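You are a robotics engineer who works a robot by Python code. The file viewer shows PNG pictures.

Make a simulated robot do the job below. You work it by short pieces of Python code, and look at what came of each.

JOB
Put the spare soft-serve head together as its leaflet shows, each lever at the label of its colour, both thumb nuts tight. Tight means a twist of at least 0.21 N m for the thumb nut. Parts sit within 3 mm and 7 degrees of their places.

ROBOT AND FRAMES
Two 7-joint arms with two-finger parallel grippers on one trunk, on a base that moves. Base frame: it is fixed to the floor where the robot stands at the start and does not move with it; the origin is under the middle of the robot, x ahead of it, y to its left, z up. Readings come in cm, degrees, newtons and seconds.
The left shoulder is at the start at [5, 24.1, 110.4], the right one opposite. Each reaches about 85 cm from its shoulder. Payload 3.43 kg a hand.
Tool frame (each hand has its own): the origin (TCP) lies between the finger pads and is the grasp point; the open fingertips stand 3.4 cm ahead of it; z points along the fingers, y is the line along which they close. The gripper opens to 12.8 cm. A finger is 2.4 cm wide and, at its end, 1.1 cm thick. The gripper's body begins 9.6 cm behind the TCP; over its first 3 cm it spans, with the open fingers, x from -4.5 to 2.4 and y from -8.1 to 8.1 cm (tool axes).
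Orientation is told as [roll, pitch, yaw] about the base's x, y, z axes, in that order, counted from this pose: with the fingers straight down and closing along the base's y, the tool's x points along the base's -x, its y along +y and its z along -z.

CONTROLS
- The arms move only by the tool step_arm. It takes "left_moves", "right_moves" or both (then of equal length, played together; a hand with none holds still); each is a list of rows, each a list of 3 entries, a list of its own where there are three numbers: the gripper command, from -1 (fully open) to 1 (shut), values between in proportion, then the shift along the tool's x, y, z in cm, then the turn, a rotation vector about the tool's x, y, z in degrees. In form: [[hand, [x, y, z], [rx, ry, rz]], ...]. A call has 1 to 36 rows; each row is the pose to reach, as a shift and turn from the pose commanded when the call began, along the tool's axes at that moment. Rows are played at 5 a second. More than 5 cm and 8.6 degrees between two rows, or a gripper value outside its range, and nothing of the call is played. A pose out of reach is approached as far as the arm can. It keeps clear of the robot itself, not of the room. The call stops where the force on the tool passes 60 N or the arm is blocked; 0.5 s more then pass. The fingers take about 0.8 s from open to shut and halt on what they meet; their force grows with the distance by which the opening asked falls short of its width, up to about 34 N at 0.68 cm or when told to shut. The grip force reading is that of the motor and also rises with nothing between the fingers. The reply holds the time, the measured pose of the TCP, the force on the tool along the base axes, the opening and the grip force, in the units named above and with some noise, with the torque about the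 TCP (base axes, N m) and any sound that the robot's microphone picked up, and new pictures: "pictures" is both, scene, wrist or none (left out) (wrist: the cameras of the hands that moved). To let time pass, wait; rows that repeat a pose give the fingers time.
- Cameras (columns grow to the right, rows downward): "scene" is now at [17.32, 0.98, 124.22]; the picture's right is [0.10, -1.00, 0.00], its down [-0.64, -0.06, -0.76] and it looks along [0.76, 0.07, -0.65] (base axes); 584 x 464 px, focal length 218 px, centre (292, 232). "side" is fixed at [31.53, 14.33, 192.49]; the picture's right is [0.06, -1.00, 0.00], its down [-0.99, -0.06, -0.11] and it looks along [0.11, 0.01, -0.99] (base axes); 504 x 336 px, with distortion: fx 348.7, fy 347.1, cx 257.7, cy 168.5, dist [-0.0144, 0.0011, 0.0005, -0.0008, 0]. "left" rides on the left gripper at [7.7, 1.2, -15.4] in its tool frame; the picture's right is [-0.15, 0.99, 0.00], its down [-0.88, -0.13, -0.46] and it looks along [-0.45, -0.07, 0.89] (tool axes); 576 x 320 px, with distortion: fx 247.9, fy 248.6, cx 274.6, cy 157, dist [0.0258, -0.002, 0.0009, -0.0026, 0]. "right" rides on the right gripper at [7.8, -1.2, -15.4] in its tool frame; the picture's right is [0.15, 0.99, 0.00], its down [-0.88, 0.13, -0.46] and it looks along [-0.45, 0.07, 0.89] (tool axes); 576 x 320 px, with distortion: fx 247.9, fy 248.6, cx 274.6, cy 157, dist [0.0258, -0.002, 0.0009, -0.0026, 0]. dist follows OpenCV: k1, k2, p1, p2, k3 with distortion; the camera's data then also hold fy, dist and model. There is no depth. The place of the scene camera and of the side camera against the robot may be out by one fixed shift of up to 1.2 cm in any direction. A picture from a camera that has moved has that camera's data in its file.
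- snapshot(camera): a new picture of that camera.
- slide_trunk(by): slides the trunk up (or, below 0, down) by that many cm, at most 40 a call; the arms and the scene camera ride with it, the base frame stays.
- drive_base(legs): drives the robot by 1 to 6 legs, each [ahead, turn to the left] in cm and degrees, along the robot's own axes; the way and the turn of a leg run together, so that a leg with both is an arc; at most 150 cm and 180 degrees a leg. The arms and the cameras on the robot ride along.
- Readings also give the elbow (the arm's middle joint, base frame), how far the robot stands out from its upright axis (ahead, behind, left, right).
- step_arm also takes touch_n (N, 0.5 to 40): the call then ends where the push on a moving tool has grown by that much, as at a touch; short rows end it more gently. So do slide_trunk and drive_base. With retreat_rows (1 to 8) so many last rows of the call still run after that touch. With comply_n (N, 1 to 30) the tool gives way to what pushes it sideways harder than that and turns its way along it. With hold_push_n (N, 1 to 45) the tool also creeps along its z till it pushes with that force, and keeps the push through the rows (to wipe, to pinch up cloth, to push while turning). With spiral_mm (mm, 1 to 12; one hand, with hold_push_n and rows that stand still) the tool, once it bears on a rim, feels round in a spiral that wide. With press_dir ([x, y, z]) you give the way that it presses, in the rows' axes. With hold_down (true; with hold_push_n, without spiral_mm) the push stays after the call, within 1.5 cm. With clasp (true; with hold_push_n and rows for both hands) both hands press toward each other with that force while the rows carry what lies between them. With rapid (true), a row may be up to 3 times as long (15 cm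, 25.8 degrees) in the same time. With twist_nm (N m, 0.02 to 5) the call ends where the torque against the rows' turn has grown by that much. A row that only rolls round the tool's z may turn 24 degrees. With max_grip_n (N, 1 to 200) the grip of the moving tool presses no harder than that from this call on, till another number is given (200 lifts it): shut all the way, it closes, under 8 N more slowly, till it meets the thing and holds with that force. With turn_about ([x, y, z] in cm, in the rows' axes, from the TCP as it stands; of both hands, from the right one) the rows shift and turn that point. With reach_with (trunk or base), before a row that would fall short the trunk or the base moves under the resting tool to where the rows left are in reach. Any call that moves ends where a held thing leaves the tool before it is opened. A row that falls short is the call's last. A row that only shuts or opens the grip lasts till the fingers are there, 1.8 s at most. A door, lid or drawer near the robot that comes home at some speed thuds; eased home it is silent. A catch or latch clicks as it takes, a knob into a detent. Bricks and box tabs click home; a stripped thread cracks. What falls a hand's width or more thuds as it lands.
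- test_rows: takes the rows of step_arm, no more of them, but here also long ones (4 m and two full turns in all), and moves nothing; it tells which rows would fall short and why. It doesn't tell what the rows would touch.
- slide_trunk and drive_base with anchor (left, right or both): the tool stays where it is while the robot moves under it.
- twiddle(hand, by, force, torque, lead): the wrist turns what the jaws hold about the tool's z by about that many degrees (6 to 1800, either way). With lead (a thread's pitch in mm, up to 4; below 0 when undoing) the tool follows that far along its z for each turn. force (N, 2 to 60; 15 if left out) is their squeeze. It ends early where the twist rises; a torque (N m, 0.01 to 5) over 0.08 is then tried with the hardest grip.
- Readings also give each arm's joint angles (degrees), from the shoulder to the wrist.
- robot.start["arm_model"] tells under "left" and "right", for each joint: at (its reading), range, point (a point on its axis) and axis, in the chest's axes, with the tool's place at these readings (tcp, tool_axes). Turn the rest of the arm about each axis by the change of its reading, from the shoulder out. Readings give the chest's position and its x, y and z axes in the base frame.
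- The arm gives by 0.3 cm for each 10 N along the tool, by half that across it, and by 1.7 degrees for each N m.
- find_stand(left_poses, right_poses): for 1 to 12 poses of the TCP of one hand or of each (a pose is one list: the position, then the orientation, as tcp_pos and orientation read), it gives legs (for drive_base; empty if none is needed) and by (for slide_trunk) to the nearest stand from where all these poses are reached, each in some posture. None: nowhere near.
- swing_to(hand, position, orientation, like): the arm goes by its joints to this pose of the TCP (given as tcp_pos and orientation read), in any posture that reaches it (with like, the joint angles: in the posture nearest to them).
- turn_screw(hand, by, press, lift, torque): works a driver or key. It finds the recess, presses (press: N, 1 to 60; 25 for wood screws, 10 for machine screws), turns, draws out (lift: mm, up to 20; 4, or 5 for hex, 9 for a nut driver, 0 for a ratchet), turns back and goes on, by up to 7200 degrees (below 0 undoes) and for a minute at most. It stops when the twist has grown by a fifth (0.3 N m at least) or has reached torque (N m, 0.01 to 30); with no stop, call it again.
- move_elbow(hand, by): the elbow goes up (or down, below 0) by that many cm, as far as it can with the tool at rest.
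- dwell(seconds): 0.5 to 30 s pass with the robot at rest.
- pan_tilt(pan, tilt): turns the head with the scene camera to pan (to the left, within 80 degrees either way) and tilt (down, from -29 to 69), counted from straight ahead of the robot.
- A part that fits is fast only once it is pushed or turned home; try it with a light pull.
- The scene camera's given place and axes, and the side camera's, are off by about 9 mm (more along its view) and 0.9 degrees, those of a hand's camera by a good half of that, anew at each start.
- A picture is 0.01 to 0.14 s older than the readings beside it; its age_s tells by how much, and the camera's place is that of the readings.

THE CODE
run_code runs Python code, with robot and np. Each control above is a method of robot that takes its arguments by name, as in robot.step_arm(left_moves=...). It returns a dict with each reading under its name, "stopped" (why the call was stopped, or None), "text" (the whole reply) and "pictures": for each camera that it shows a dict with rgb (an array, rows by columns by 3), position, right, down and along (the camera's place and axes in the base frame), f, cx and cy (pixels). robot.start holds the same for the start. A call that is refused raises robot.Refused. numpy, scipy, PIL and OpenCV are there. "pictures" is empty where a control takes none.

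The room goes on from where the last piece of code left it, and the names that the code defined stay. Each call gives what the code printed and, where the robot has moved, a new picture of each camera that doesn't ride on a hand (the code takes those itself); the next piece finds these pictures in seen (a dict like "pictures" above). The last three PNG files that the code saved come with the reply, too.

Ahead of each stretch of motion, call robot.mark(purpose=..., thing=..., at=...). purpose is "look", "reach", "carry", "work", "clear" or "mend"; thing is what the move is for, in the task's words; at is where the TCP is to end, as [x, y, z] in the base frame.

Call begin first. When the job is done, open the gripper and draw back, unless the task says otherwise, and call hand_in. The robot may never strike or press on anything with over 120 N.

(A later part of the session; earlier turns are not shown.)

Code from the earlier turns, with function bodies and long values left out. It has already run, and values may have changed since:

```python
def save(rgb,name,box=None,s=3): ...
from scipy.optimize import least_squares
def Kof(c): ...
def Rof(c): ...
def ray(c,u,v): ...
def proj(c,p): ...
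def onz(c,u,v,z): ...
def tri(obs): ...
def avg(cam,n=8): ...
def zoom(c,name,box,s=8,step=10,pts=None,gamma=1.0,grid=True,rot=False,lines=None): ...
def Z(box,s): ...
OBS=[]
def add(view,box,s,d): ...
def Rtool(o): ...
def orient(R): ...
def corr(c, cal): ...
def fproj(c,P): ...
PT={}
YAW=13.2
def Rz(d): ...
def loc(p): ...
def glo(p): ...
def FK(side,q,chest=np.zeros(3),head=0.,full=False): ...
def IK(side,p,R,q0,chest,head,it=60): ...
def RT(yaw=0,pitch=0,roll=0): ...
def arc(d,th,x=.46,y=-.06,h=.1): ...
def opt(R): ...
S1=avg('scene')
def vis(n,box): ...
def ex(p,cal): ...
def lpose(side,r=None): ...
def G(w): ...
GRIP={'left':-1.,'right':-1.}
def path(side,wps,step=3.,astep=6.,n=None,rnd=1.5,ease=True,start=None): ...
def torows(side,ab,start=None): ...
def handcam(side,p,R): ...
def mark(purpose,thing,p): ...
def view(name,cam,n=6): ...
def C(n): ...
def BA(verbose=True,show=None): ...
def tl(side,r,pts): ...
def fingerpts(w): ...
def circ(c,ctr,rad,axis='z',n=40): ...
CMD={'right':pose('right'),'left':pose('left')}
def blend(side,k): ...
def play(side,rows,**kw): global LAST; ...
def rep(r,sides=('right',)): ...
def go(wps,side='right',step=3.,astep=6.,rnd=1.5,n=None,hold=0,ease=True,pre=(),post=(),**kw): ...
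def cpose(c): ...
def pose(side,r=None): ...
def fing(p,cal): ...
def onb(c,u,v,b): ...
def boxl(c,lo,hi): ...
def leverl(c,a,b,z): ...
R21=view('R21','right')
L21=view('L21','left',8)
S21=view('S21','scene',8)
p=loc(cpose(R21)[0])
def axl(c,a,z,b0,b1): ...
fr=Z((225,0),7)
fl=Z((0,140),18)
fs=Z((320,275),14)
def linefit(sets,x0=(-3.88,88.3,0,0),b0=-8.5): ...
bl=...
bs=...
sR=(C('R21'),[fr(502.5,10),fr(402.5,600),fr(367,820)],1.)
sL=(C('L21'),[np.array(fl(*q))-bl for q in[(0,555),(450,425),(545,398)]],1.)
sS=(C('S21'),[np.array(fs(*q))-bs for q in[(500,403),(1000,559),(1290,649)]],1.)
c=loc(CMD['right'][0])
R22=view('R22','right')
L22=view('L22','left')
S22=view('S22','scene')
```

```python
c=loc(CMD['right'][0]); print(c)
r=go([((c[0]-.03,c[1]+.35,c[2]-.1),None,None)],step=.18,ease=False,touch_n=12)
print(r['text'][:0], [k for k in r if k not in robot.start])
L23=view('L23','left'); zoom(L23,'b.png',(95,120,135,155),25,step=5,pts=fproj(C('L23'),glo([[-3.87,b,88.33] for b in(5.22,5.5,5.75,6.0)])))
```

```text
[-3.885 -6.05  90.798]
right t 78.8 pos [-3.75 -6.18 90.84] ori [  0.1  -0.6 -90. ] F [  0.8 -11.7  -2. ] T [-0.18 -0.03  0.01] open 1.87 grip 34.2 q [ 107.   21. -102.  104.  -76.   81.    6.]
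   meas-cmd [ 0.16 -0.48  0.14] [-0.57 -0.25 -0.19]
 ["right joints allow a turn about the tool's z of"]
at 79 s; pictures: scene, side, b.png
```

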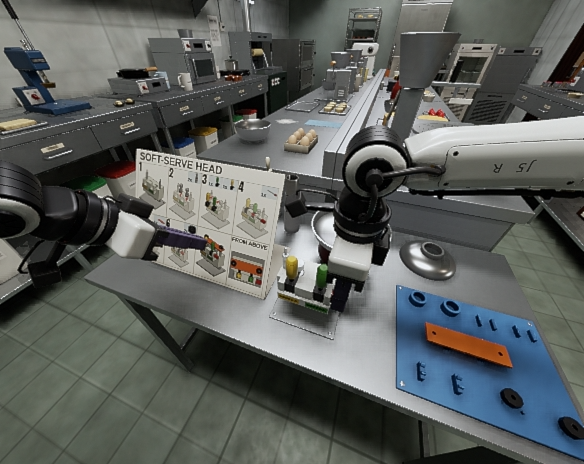

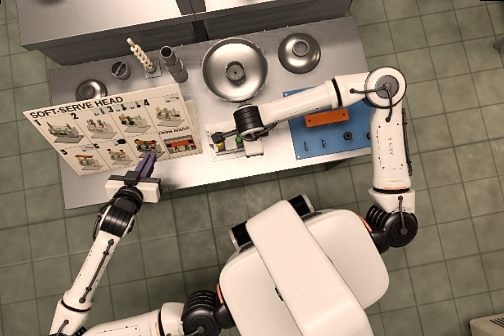

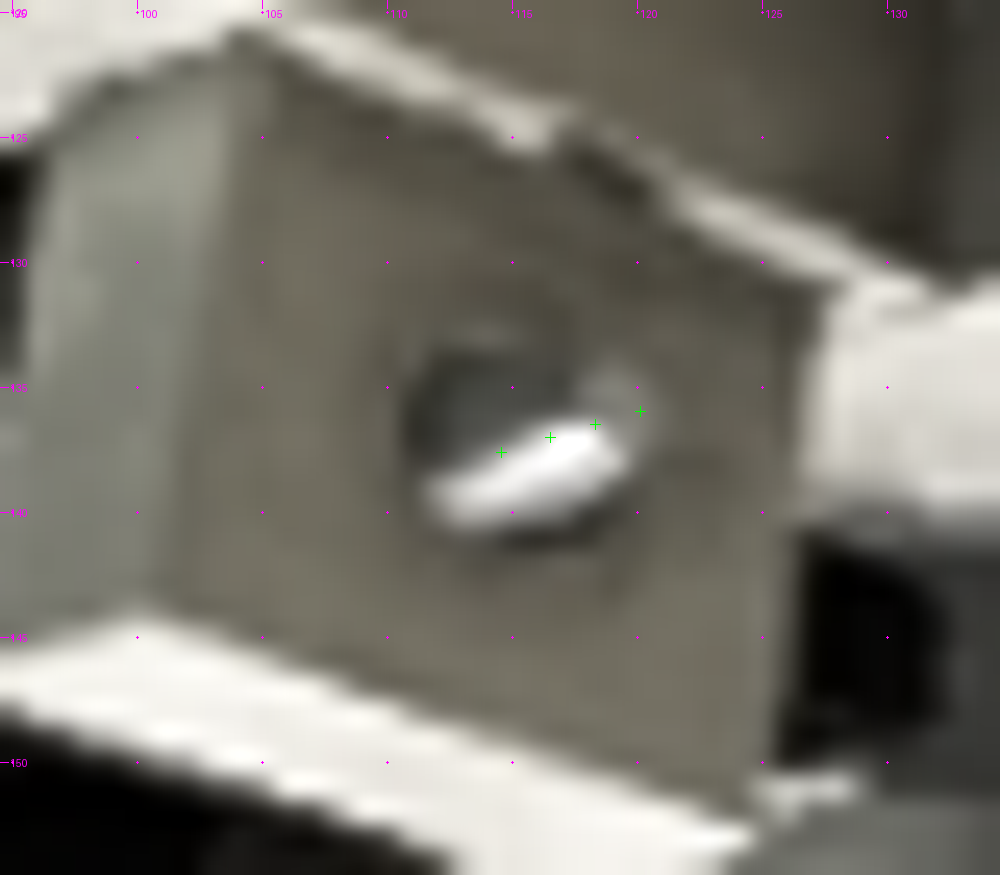

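```python
p,R=pose('right'); m=loc(p); c=loc(CMD['right'][0])
mark("clear","pin",(-3.7,-11,91.6))
Rc=CMD['right'][1]; p1=glo((c[0]+.03,c[1]-.38,c[2]+.02))
ab=[(p1,Rc,1.0),(p1,Rc,G(2.7))]; GRIP['right']=G(2.7)
ab+=path('right',[((c[0],-11,91.6),None,None)],step=2.0,start=(p1,Rc),ease=False)
r=play('right',torows('right',ab,CMD['right']))
mark("reach","orange plate",(1.47,-32.26,81.1))
r=go([((-2.5,-18,91.2),RT(-89.8),G(4.2)),((1.47,-32.2,86.5),RT(-89.7),G(5.8)),((1.47,-32.2,83.6),RT(-89.7),G(5.8))],step=3,rnd=2)
R24=view('R24','right'); L24=view('L24','left'); S24=view('S24','scene')
box=(190,0,370,230); zoom(R24,'a.png',box,5.5,pts=list(vis('R24',box).values()))
zoom(L24,'b.png',(0,110,170,225),8,gamma=.8,rot=True,grid=False)
zoom(S24,'c.png',(270,240,360,325),12)
```

```text
right t 80.7 pos [ -4.   -10.93  91.51] ori [  0.1   0.1 -90.1] F [-0.4 -0.1  0.3] T [ 0.01 -0.01 -0.03] open 2.64 grip 0.0 q [ 109.   31. -102.  112.  -76.   82.    4.]
   meas-cmd [-0.09  0.07 -0.09] [ 0.13 -0.02 -0.23]
right t 83.2 pos [  1.45 -32.29  83.62] ori [ -0.2  -0.  -89.8] F [ 0.6 -0.5 -0.2] T [-0.01  0.01  0.  ] open 5.74 grip 0.0 q [ 104.   69. -112.  119.  -90.   80.  -26.]
   meas-cmd [-0.02 -0.09  0.02] [-0.06  0.2  -0.09]
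at 83 s; pictures: scene, side, a.png, b.png, c.png
```

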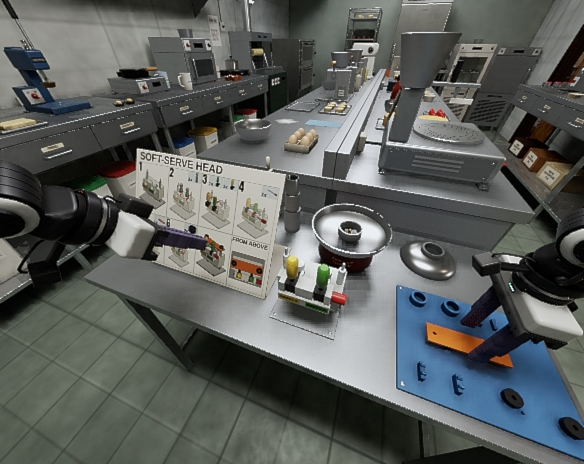

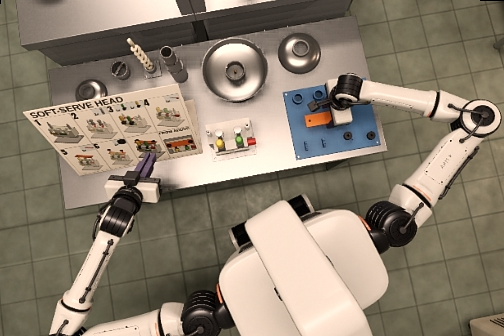

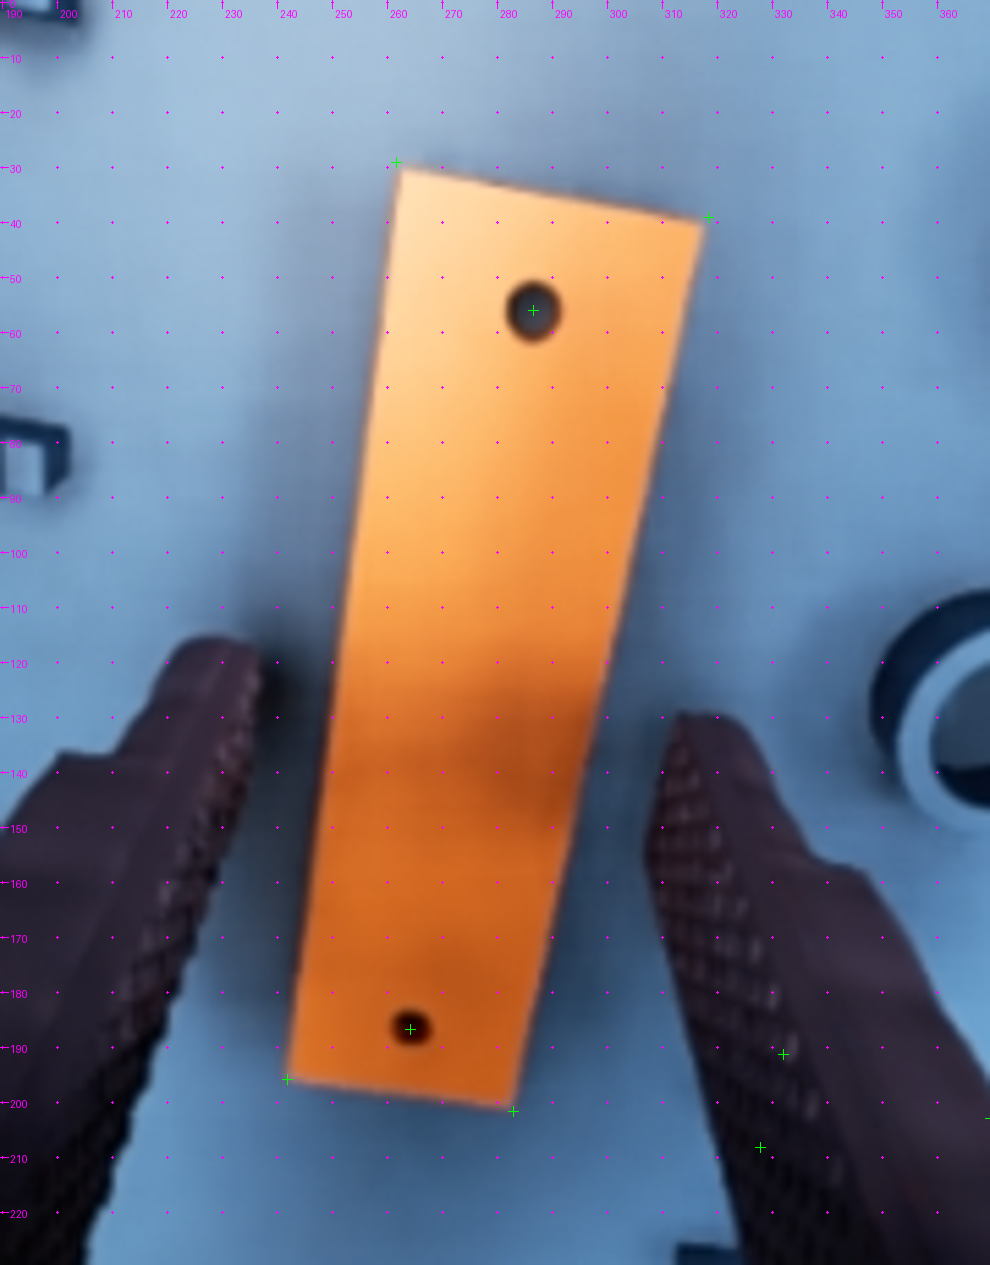

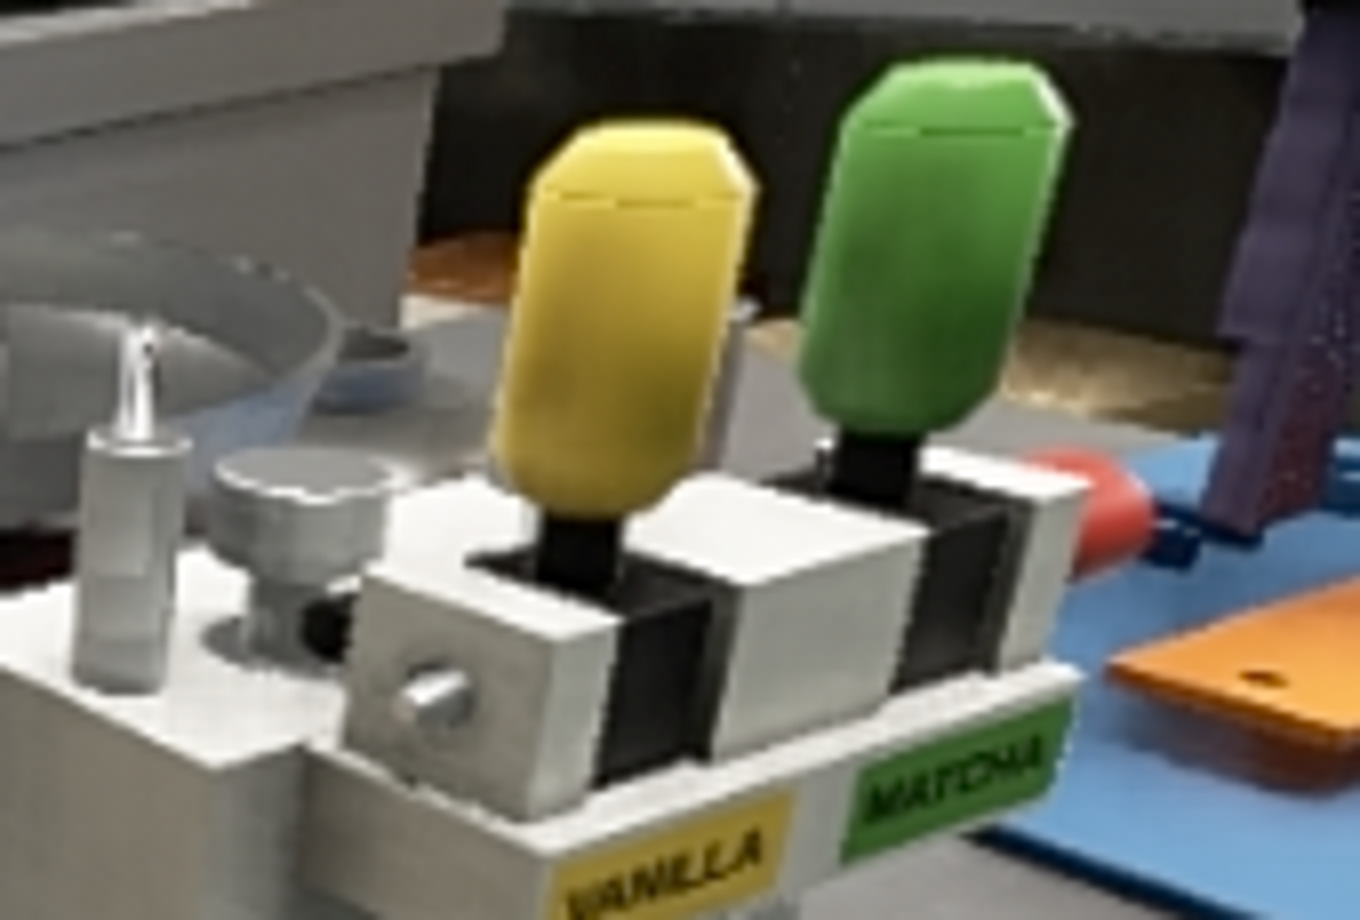

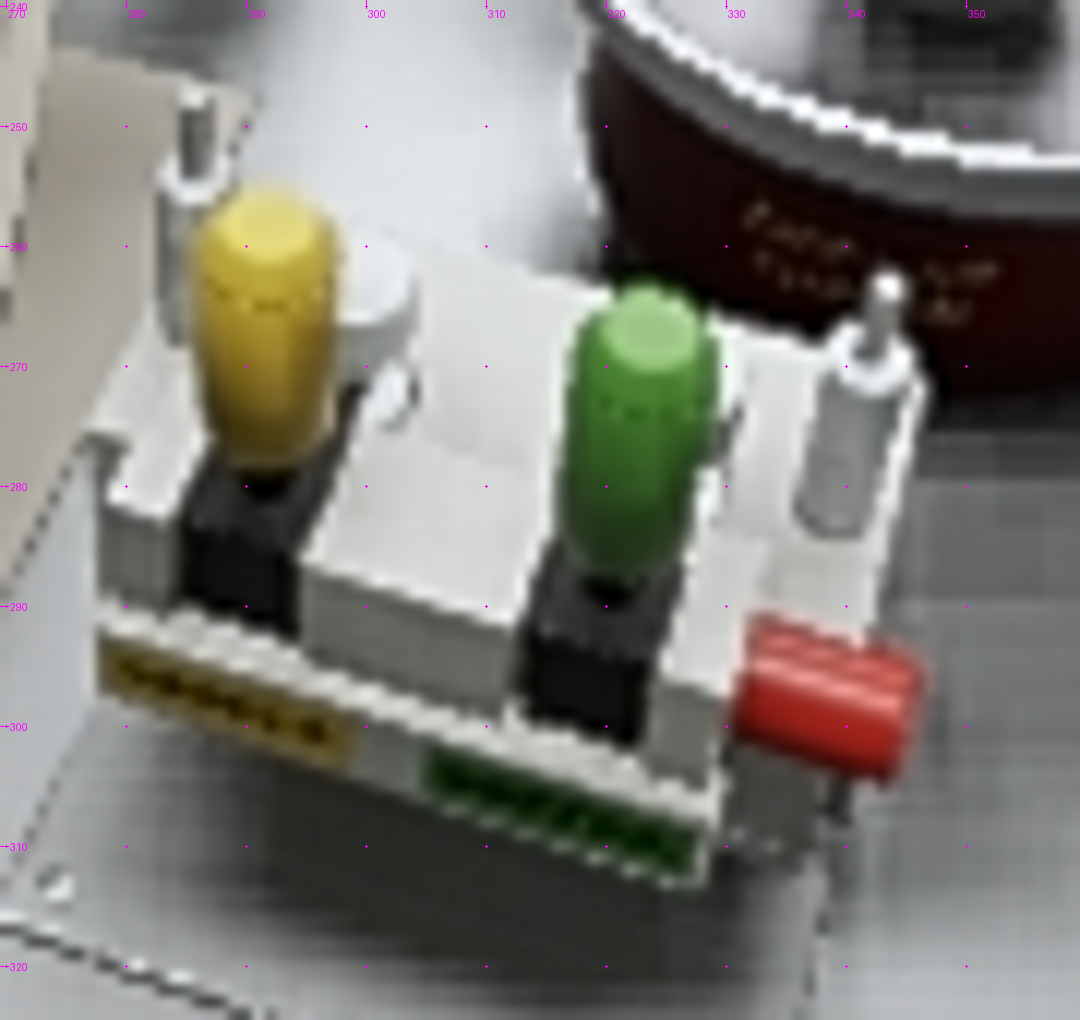

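```python
mark("reach","orange plate",(1.47,-32.26,81.15))
r=go([((1.47,-32.2,81.15),RT(-89.8),G(5.0))],step=1.5,post=[1.0])
R25=view('R25','right'); GPL=cpose(R25)
def hole_c(c,uv0,rad=9,thr=None):
    g=c['rgb'].astype(float)[...,0]; u0,v0=int(round(uv0[0])),int(round(uv0[1])); w=g[v0-rad:v0+rad+1,u0-rad:u0+rad+1]
    bg=np.median(np.r_[w[0],w[-1],w[:,0],w[:,-1]]); lo=np.percentile(w,8); m=np.clip((bg*.85-w)/(bg*.85-(lo+.35*(bg-lo))),0,1)
    yy,xx=np.mgrid[-rad:rad+1,-rad:rad+1]; return np.array([u0+(m*xx).sum()/m.sum(),v0+(m*yy).sum()/m.sum()]),2*np.sqrt(m.sum()/np.pi)
HT={}
for k in('hL','hR'):
    uv,dm=hole_c(R25,fproj(C('R25'),PT[k])[0]); P_=onz(C('R25'),*uv,78.69); HT[k]=GPL[1].T@(P_-GPL[0]); print(k,uv,dm,loc(P_),HT[k])
zoom(R25,'a.png',(190,0,370,230),5.5,pts=list(vis('R25',(190,0,370,230)).values()))
if 3.6<r['right_opening']<4.2:
    mid=(HT['hL']+HT['hR'])/2; d=HT['hL']-HT['hR']; dy=np.degrees(np.arctan2(d[1],d[0])); print(mid,dy)
    Rt=RT(-90+dy+.1); T=loc(glo((0.735,0.235,91.15))-Rt@mid); print(T)
    mark("carry","orange plate",T)
    c=loc(CMD['right'][0])
    r=go([((c[0],c[1],85),RT(-89.8),None),((2.4,-24,96.5),None,None),((2.6,-8,99.3),Rt,None),((T[0]+.3,T[1],98.8),Rt,None),((T[0],T[1],97.5),Rt,None),((T[0],T[1],T[2]+2.35),Rt,None)],step=2.8,rnd=1.5)
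    R26=view('R26','right'); L26=view('L26','left'); S26=view('S26','scene')
    box=(190,0,370,230); zoom(R26,'b.png',box,5.5,pts=fproj(C('R26'),np.array([PT['sL'],PT['sR']])))
    zoom(L26,'c.png',(40,130,190,230),9,gamma=.8,rot=True,grid=False)
```

```text
right t 85.4 pos [  1.61 -32.14  81.23] ori [  0.2   0.  -89.9] F [ 0.2 -0.4  0.5] T [-0.02 -0.03  0.01] open 3.86 grip 34.0 q [ 101.   68. -113.  118.  -93.   76.  -25.]
   meas-cmd [0.14 0.06 0.08] [ 0.09 -0.16 -0.09]
hL [286.576  60.468] 11.989023031716513 [  1.568 -26.364  78.69 ] [ 5.778 -0.037  2.542]
hR [262.122 202.882] 8.057243956677352 [  1.577 -37.962  78.69 ] [-5.821 -0.05   2.532]
[-0.022 -0.044  2.537] 0.06313527718465695
[ 0.778  0.257 93.687]
right t 89.7 pos [ 0.67  0.28 95.98] ori [  0.2   0.1 -89.9] F [-0.4  0.1  0.8] T [ 0.01 -0.02  0.01] open 3.86 grip 34.1 q [110.  10. -99.  82. -70.  87.  -5.]
   meas-cmd [-0.11  0.02 -0.05] [ 0.2  -0.18 -0.05]
at 90 s; pictures: scene, side, a.png, b.png, c.png
```

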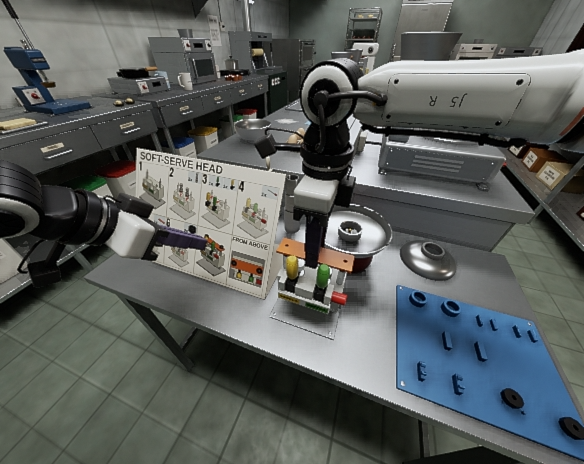

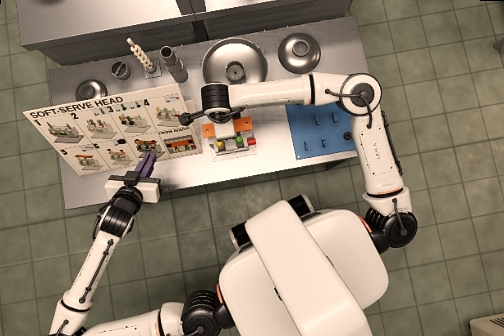

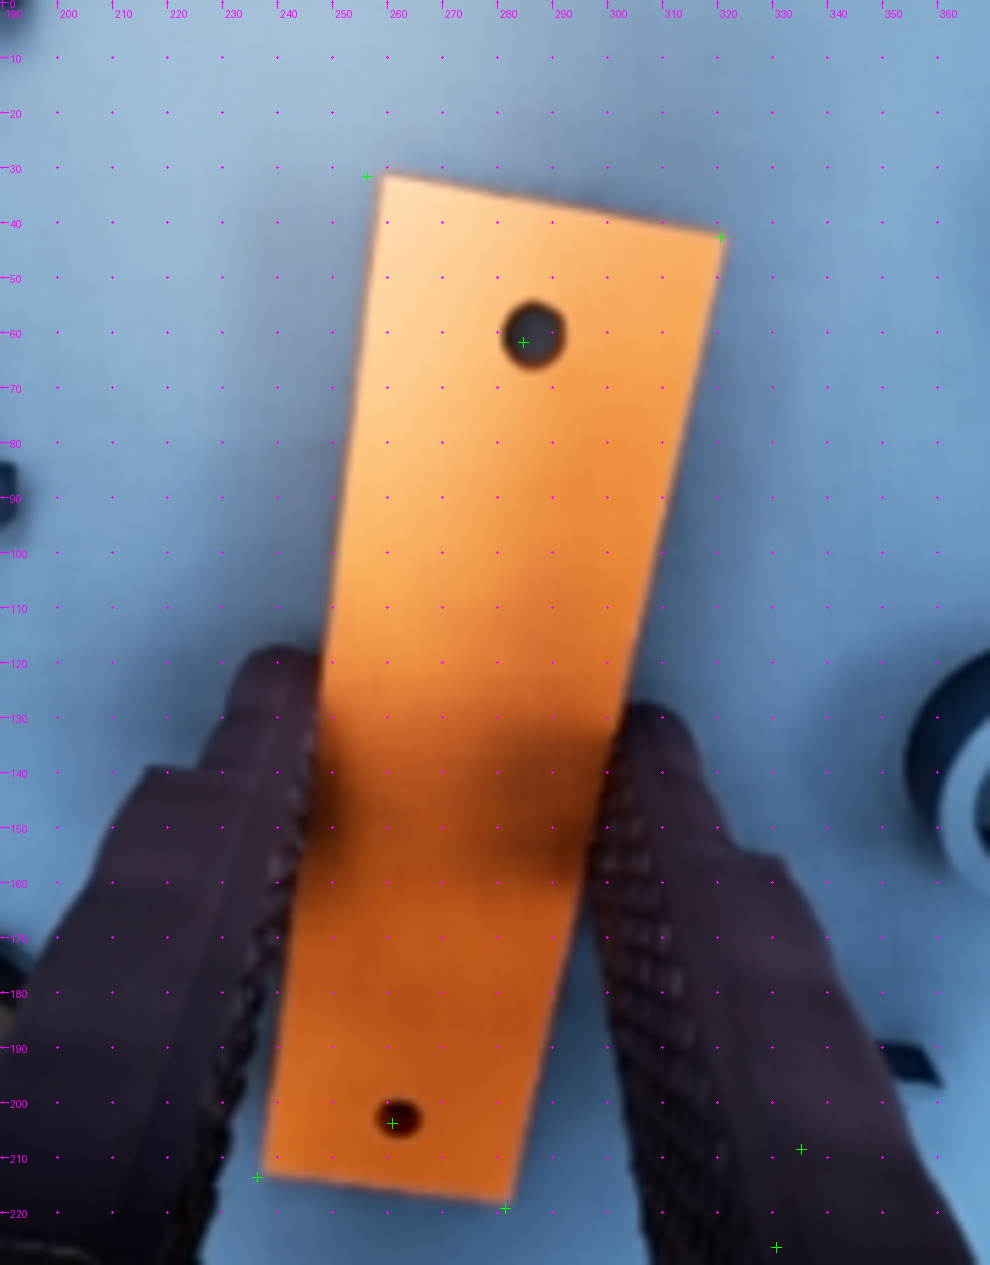

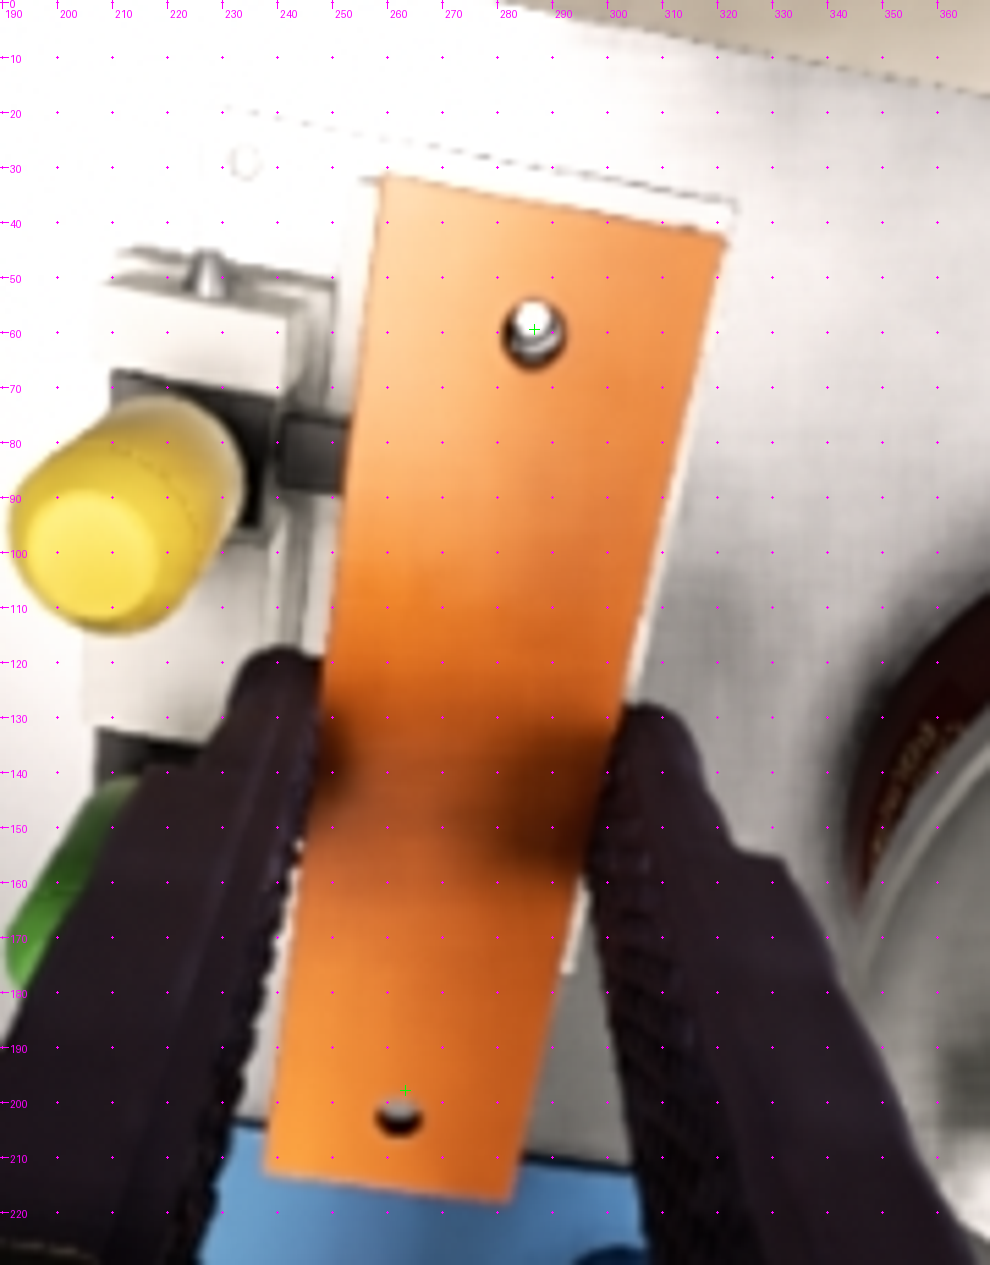

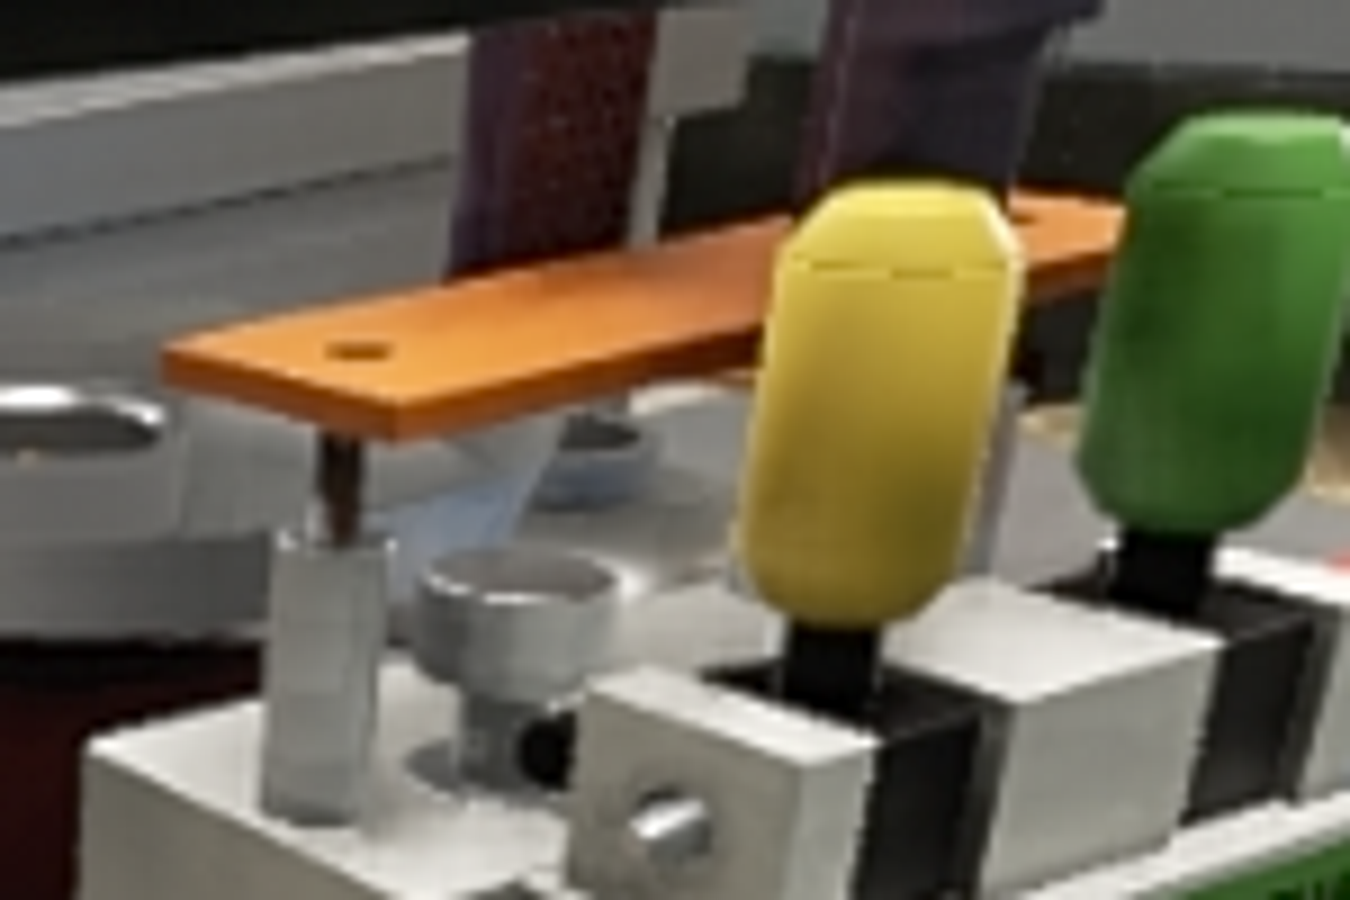

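```python
zoom(R26,'a.png',(272,46,302,76),25,step=5,gamma=1.5,pts=fproj(C('R26'),PT['sL']))
c=loc(CMD['right'][0]); print(c)
mark("work","orange plate onto the studs",(0.73,0.4,93.7))
r=go([((c[0]+.03,c[1]+.12,c[2]-.15),None,None),((c[0]+.03,c[1]+.12,93.4),None,None)],step=.4,rnd=.05,touch_n=5)
R27=view('R27','right'); L27=view('L27','left')
box=(190,0,370,230); zoom(R27,'b.png',box,5.5,pts=fproj(C('R27'),np.array([PT['sL'],PT['sR']])))
zoom(L27,'c.png',(40,130,190,230),9,gamma=.8,rot=True,grid=False)
```

```text
[ 0.752  0.261 96.024]
right t 91.9 pos [ 0.83  0.41 94.01] ori [  0.2   0.1 -89.9] F [ 0.1 -0.2 -0.1] T [0.03 0.01 0.01] open 3.86 grip 34.1 q [ 108.    9. -102.   82.  -71.   84.   -5.]
STOPPED: stopped in row 9 (right hand): the force on the tool changed by as much as was asked; the commanded pose now lies on the row's line, as far along as the tool got {'stopped in row 9 (right hand)': "the force on the tool changed by as much as was asked; the commanded pose now lies on the row's line, as far along as the tool got"}
   meas-cmd [0.05 0.03 0.61] [ 0.13 -0.13 -0.09]
at 92 s; pictures: scene, side, a.png, b.png, c.png
```

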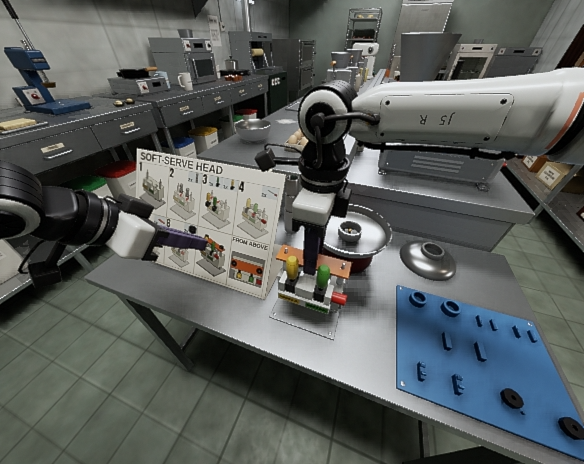

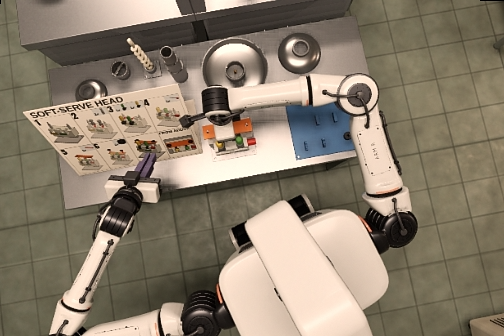

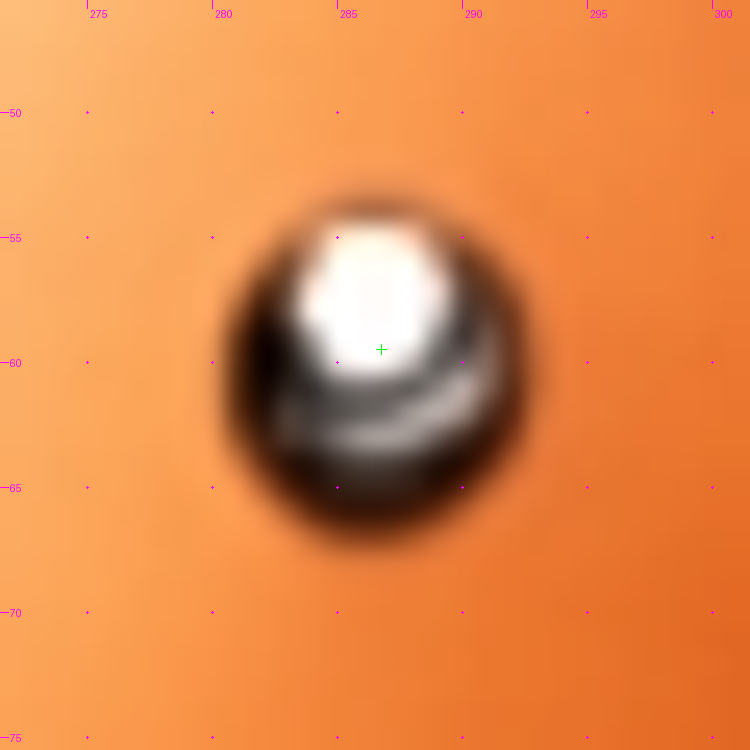

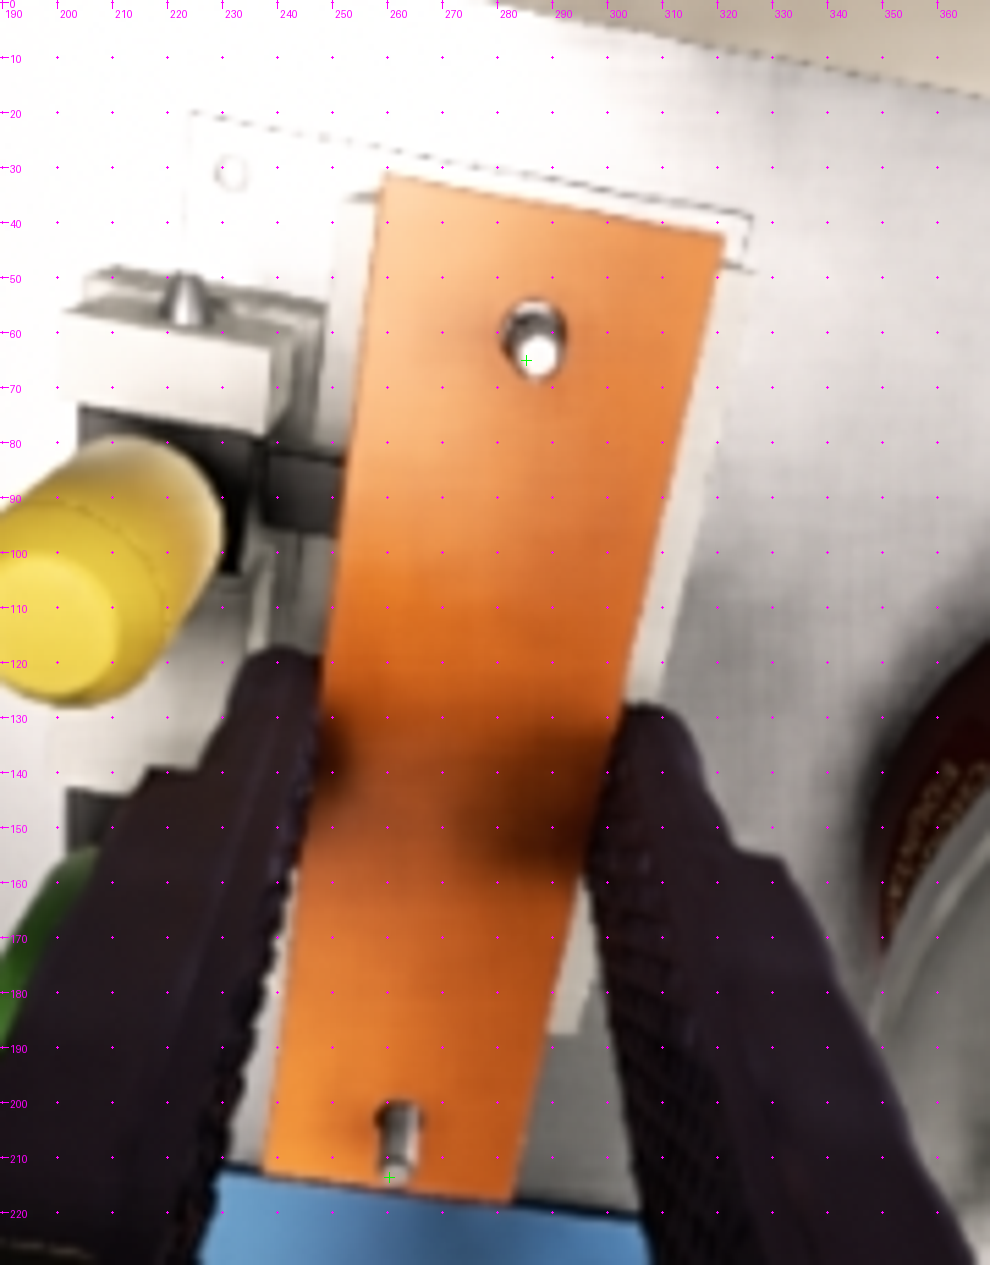

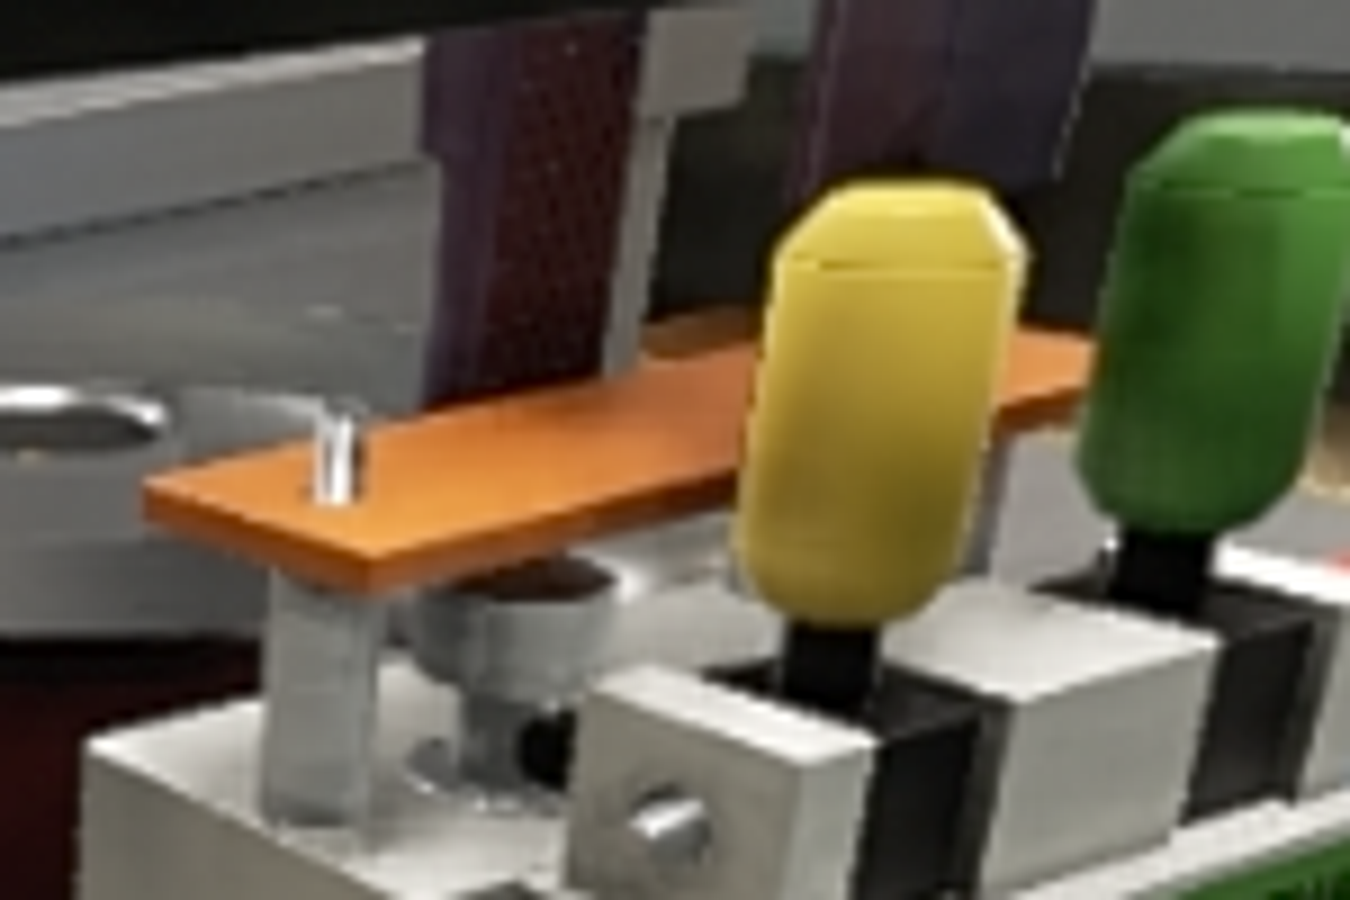

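```python
c=loc(CMD['right'][0])
mark("clear","orange plate",(c[0],c[1],100))
r=go([((c[0]+.1,c[1]-.05,99.8),None,None)],step=2.2,ease=False,pre=[G(4.6),G(4.6)])
R28=view('R28','right',4); L28=view('L28','left',4)
mark("reach","first thumb nut",(-5.71,-38.1,80.7))
r=go([((0.3,-9,100),RT(-75),G(4.5)),((-5.71,-38.05,88),RT(-6),G(4.4)),((-5.71,-38.05,83.3),RT(0),G(4.4))],step=3.2,astep=7,rnd=2)
R29=view('R29','right'); S29=view('S29','scene')
box=(150,60,330,175); zoom(R29,'a.png',box,8,gamma=.6,pts=list(vis('R29',box).values()))
zoom(L28,'c.png',(40,130,190,230),9,gamma=.8,rot=True,grid=False)
zoom(S1,'b.png',(492,380,532,420),25,gamma=.45,step=5,lines=[circ(C('S1'),(-5.71,-38.1,z),1.35) for z in(78.3,77.0)])
```

```text
right t 93.8 pos [ 0.89  0.34 99.86] ori [  0.3   0.2 -89.8] F [-0.  -0.2 -0.7] T [-0.01  0.02  0.02] open 4.56 grip 0.1 q [113.   9. -98.  78. -67.  91.  -7.]
   meas-cmd [-0.04 -0.02  0.06] [ 0.07 -0.05  0.15]
right t 97.6 pos [ -5.69 -38.33  83.4 ] ori [-0.1  0.3  0.1] F [-0.  -1.  -0.6] T [-0.01 -0.02  0.06] open 4.49 grip 0.0 q [  95.   88. -102.  134.  -95.   84. -120.]
   meas-cmd [ 0.02 -0.28  0.1 ] [-0.17  0.24  0.13]
at 98 s; pictures: scene, side, a.png, c.png, b.png
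```

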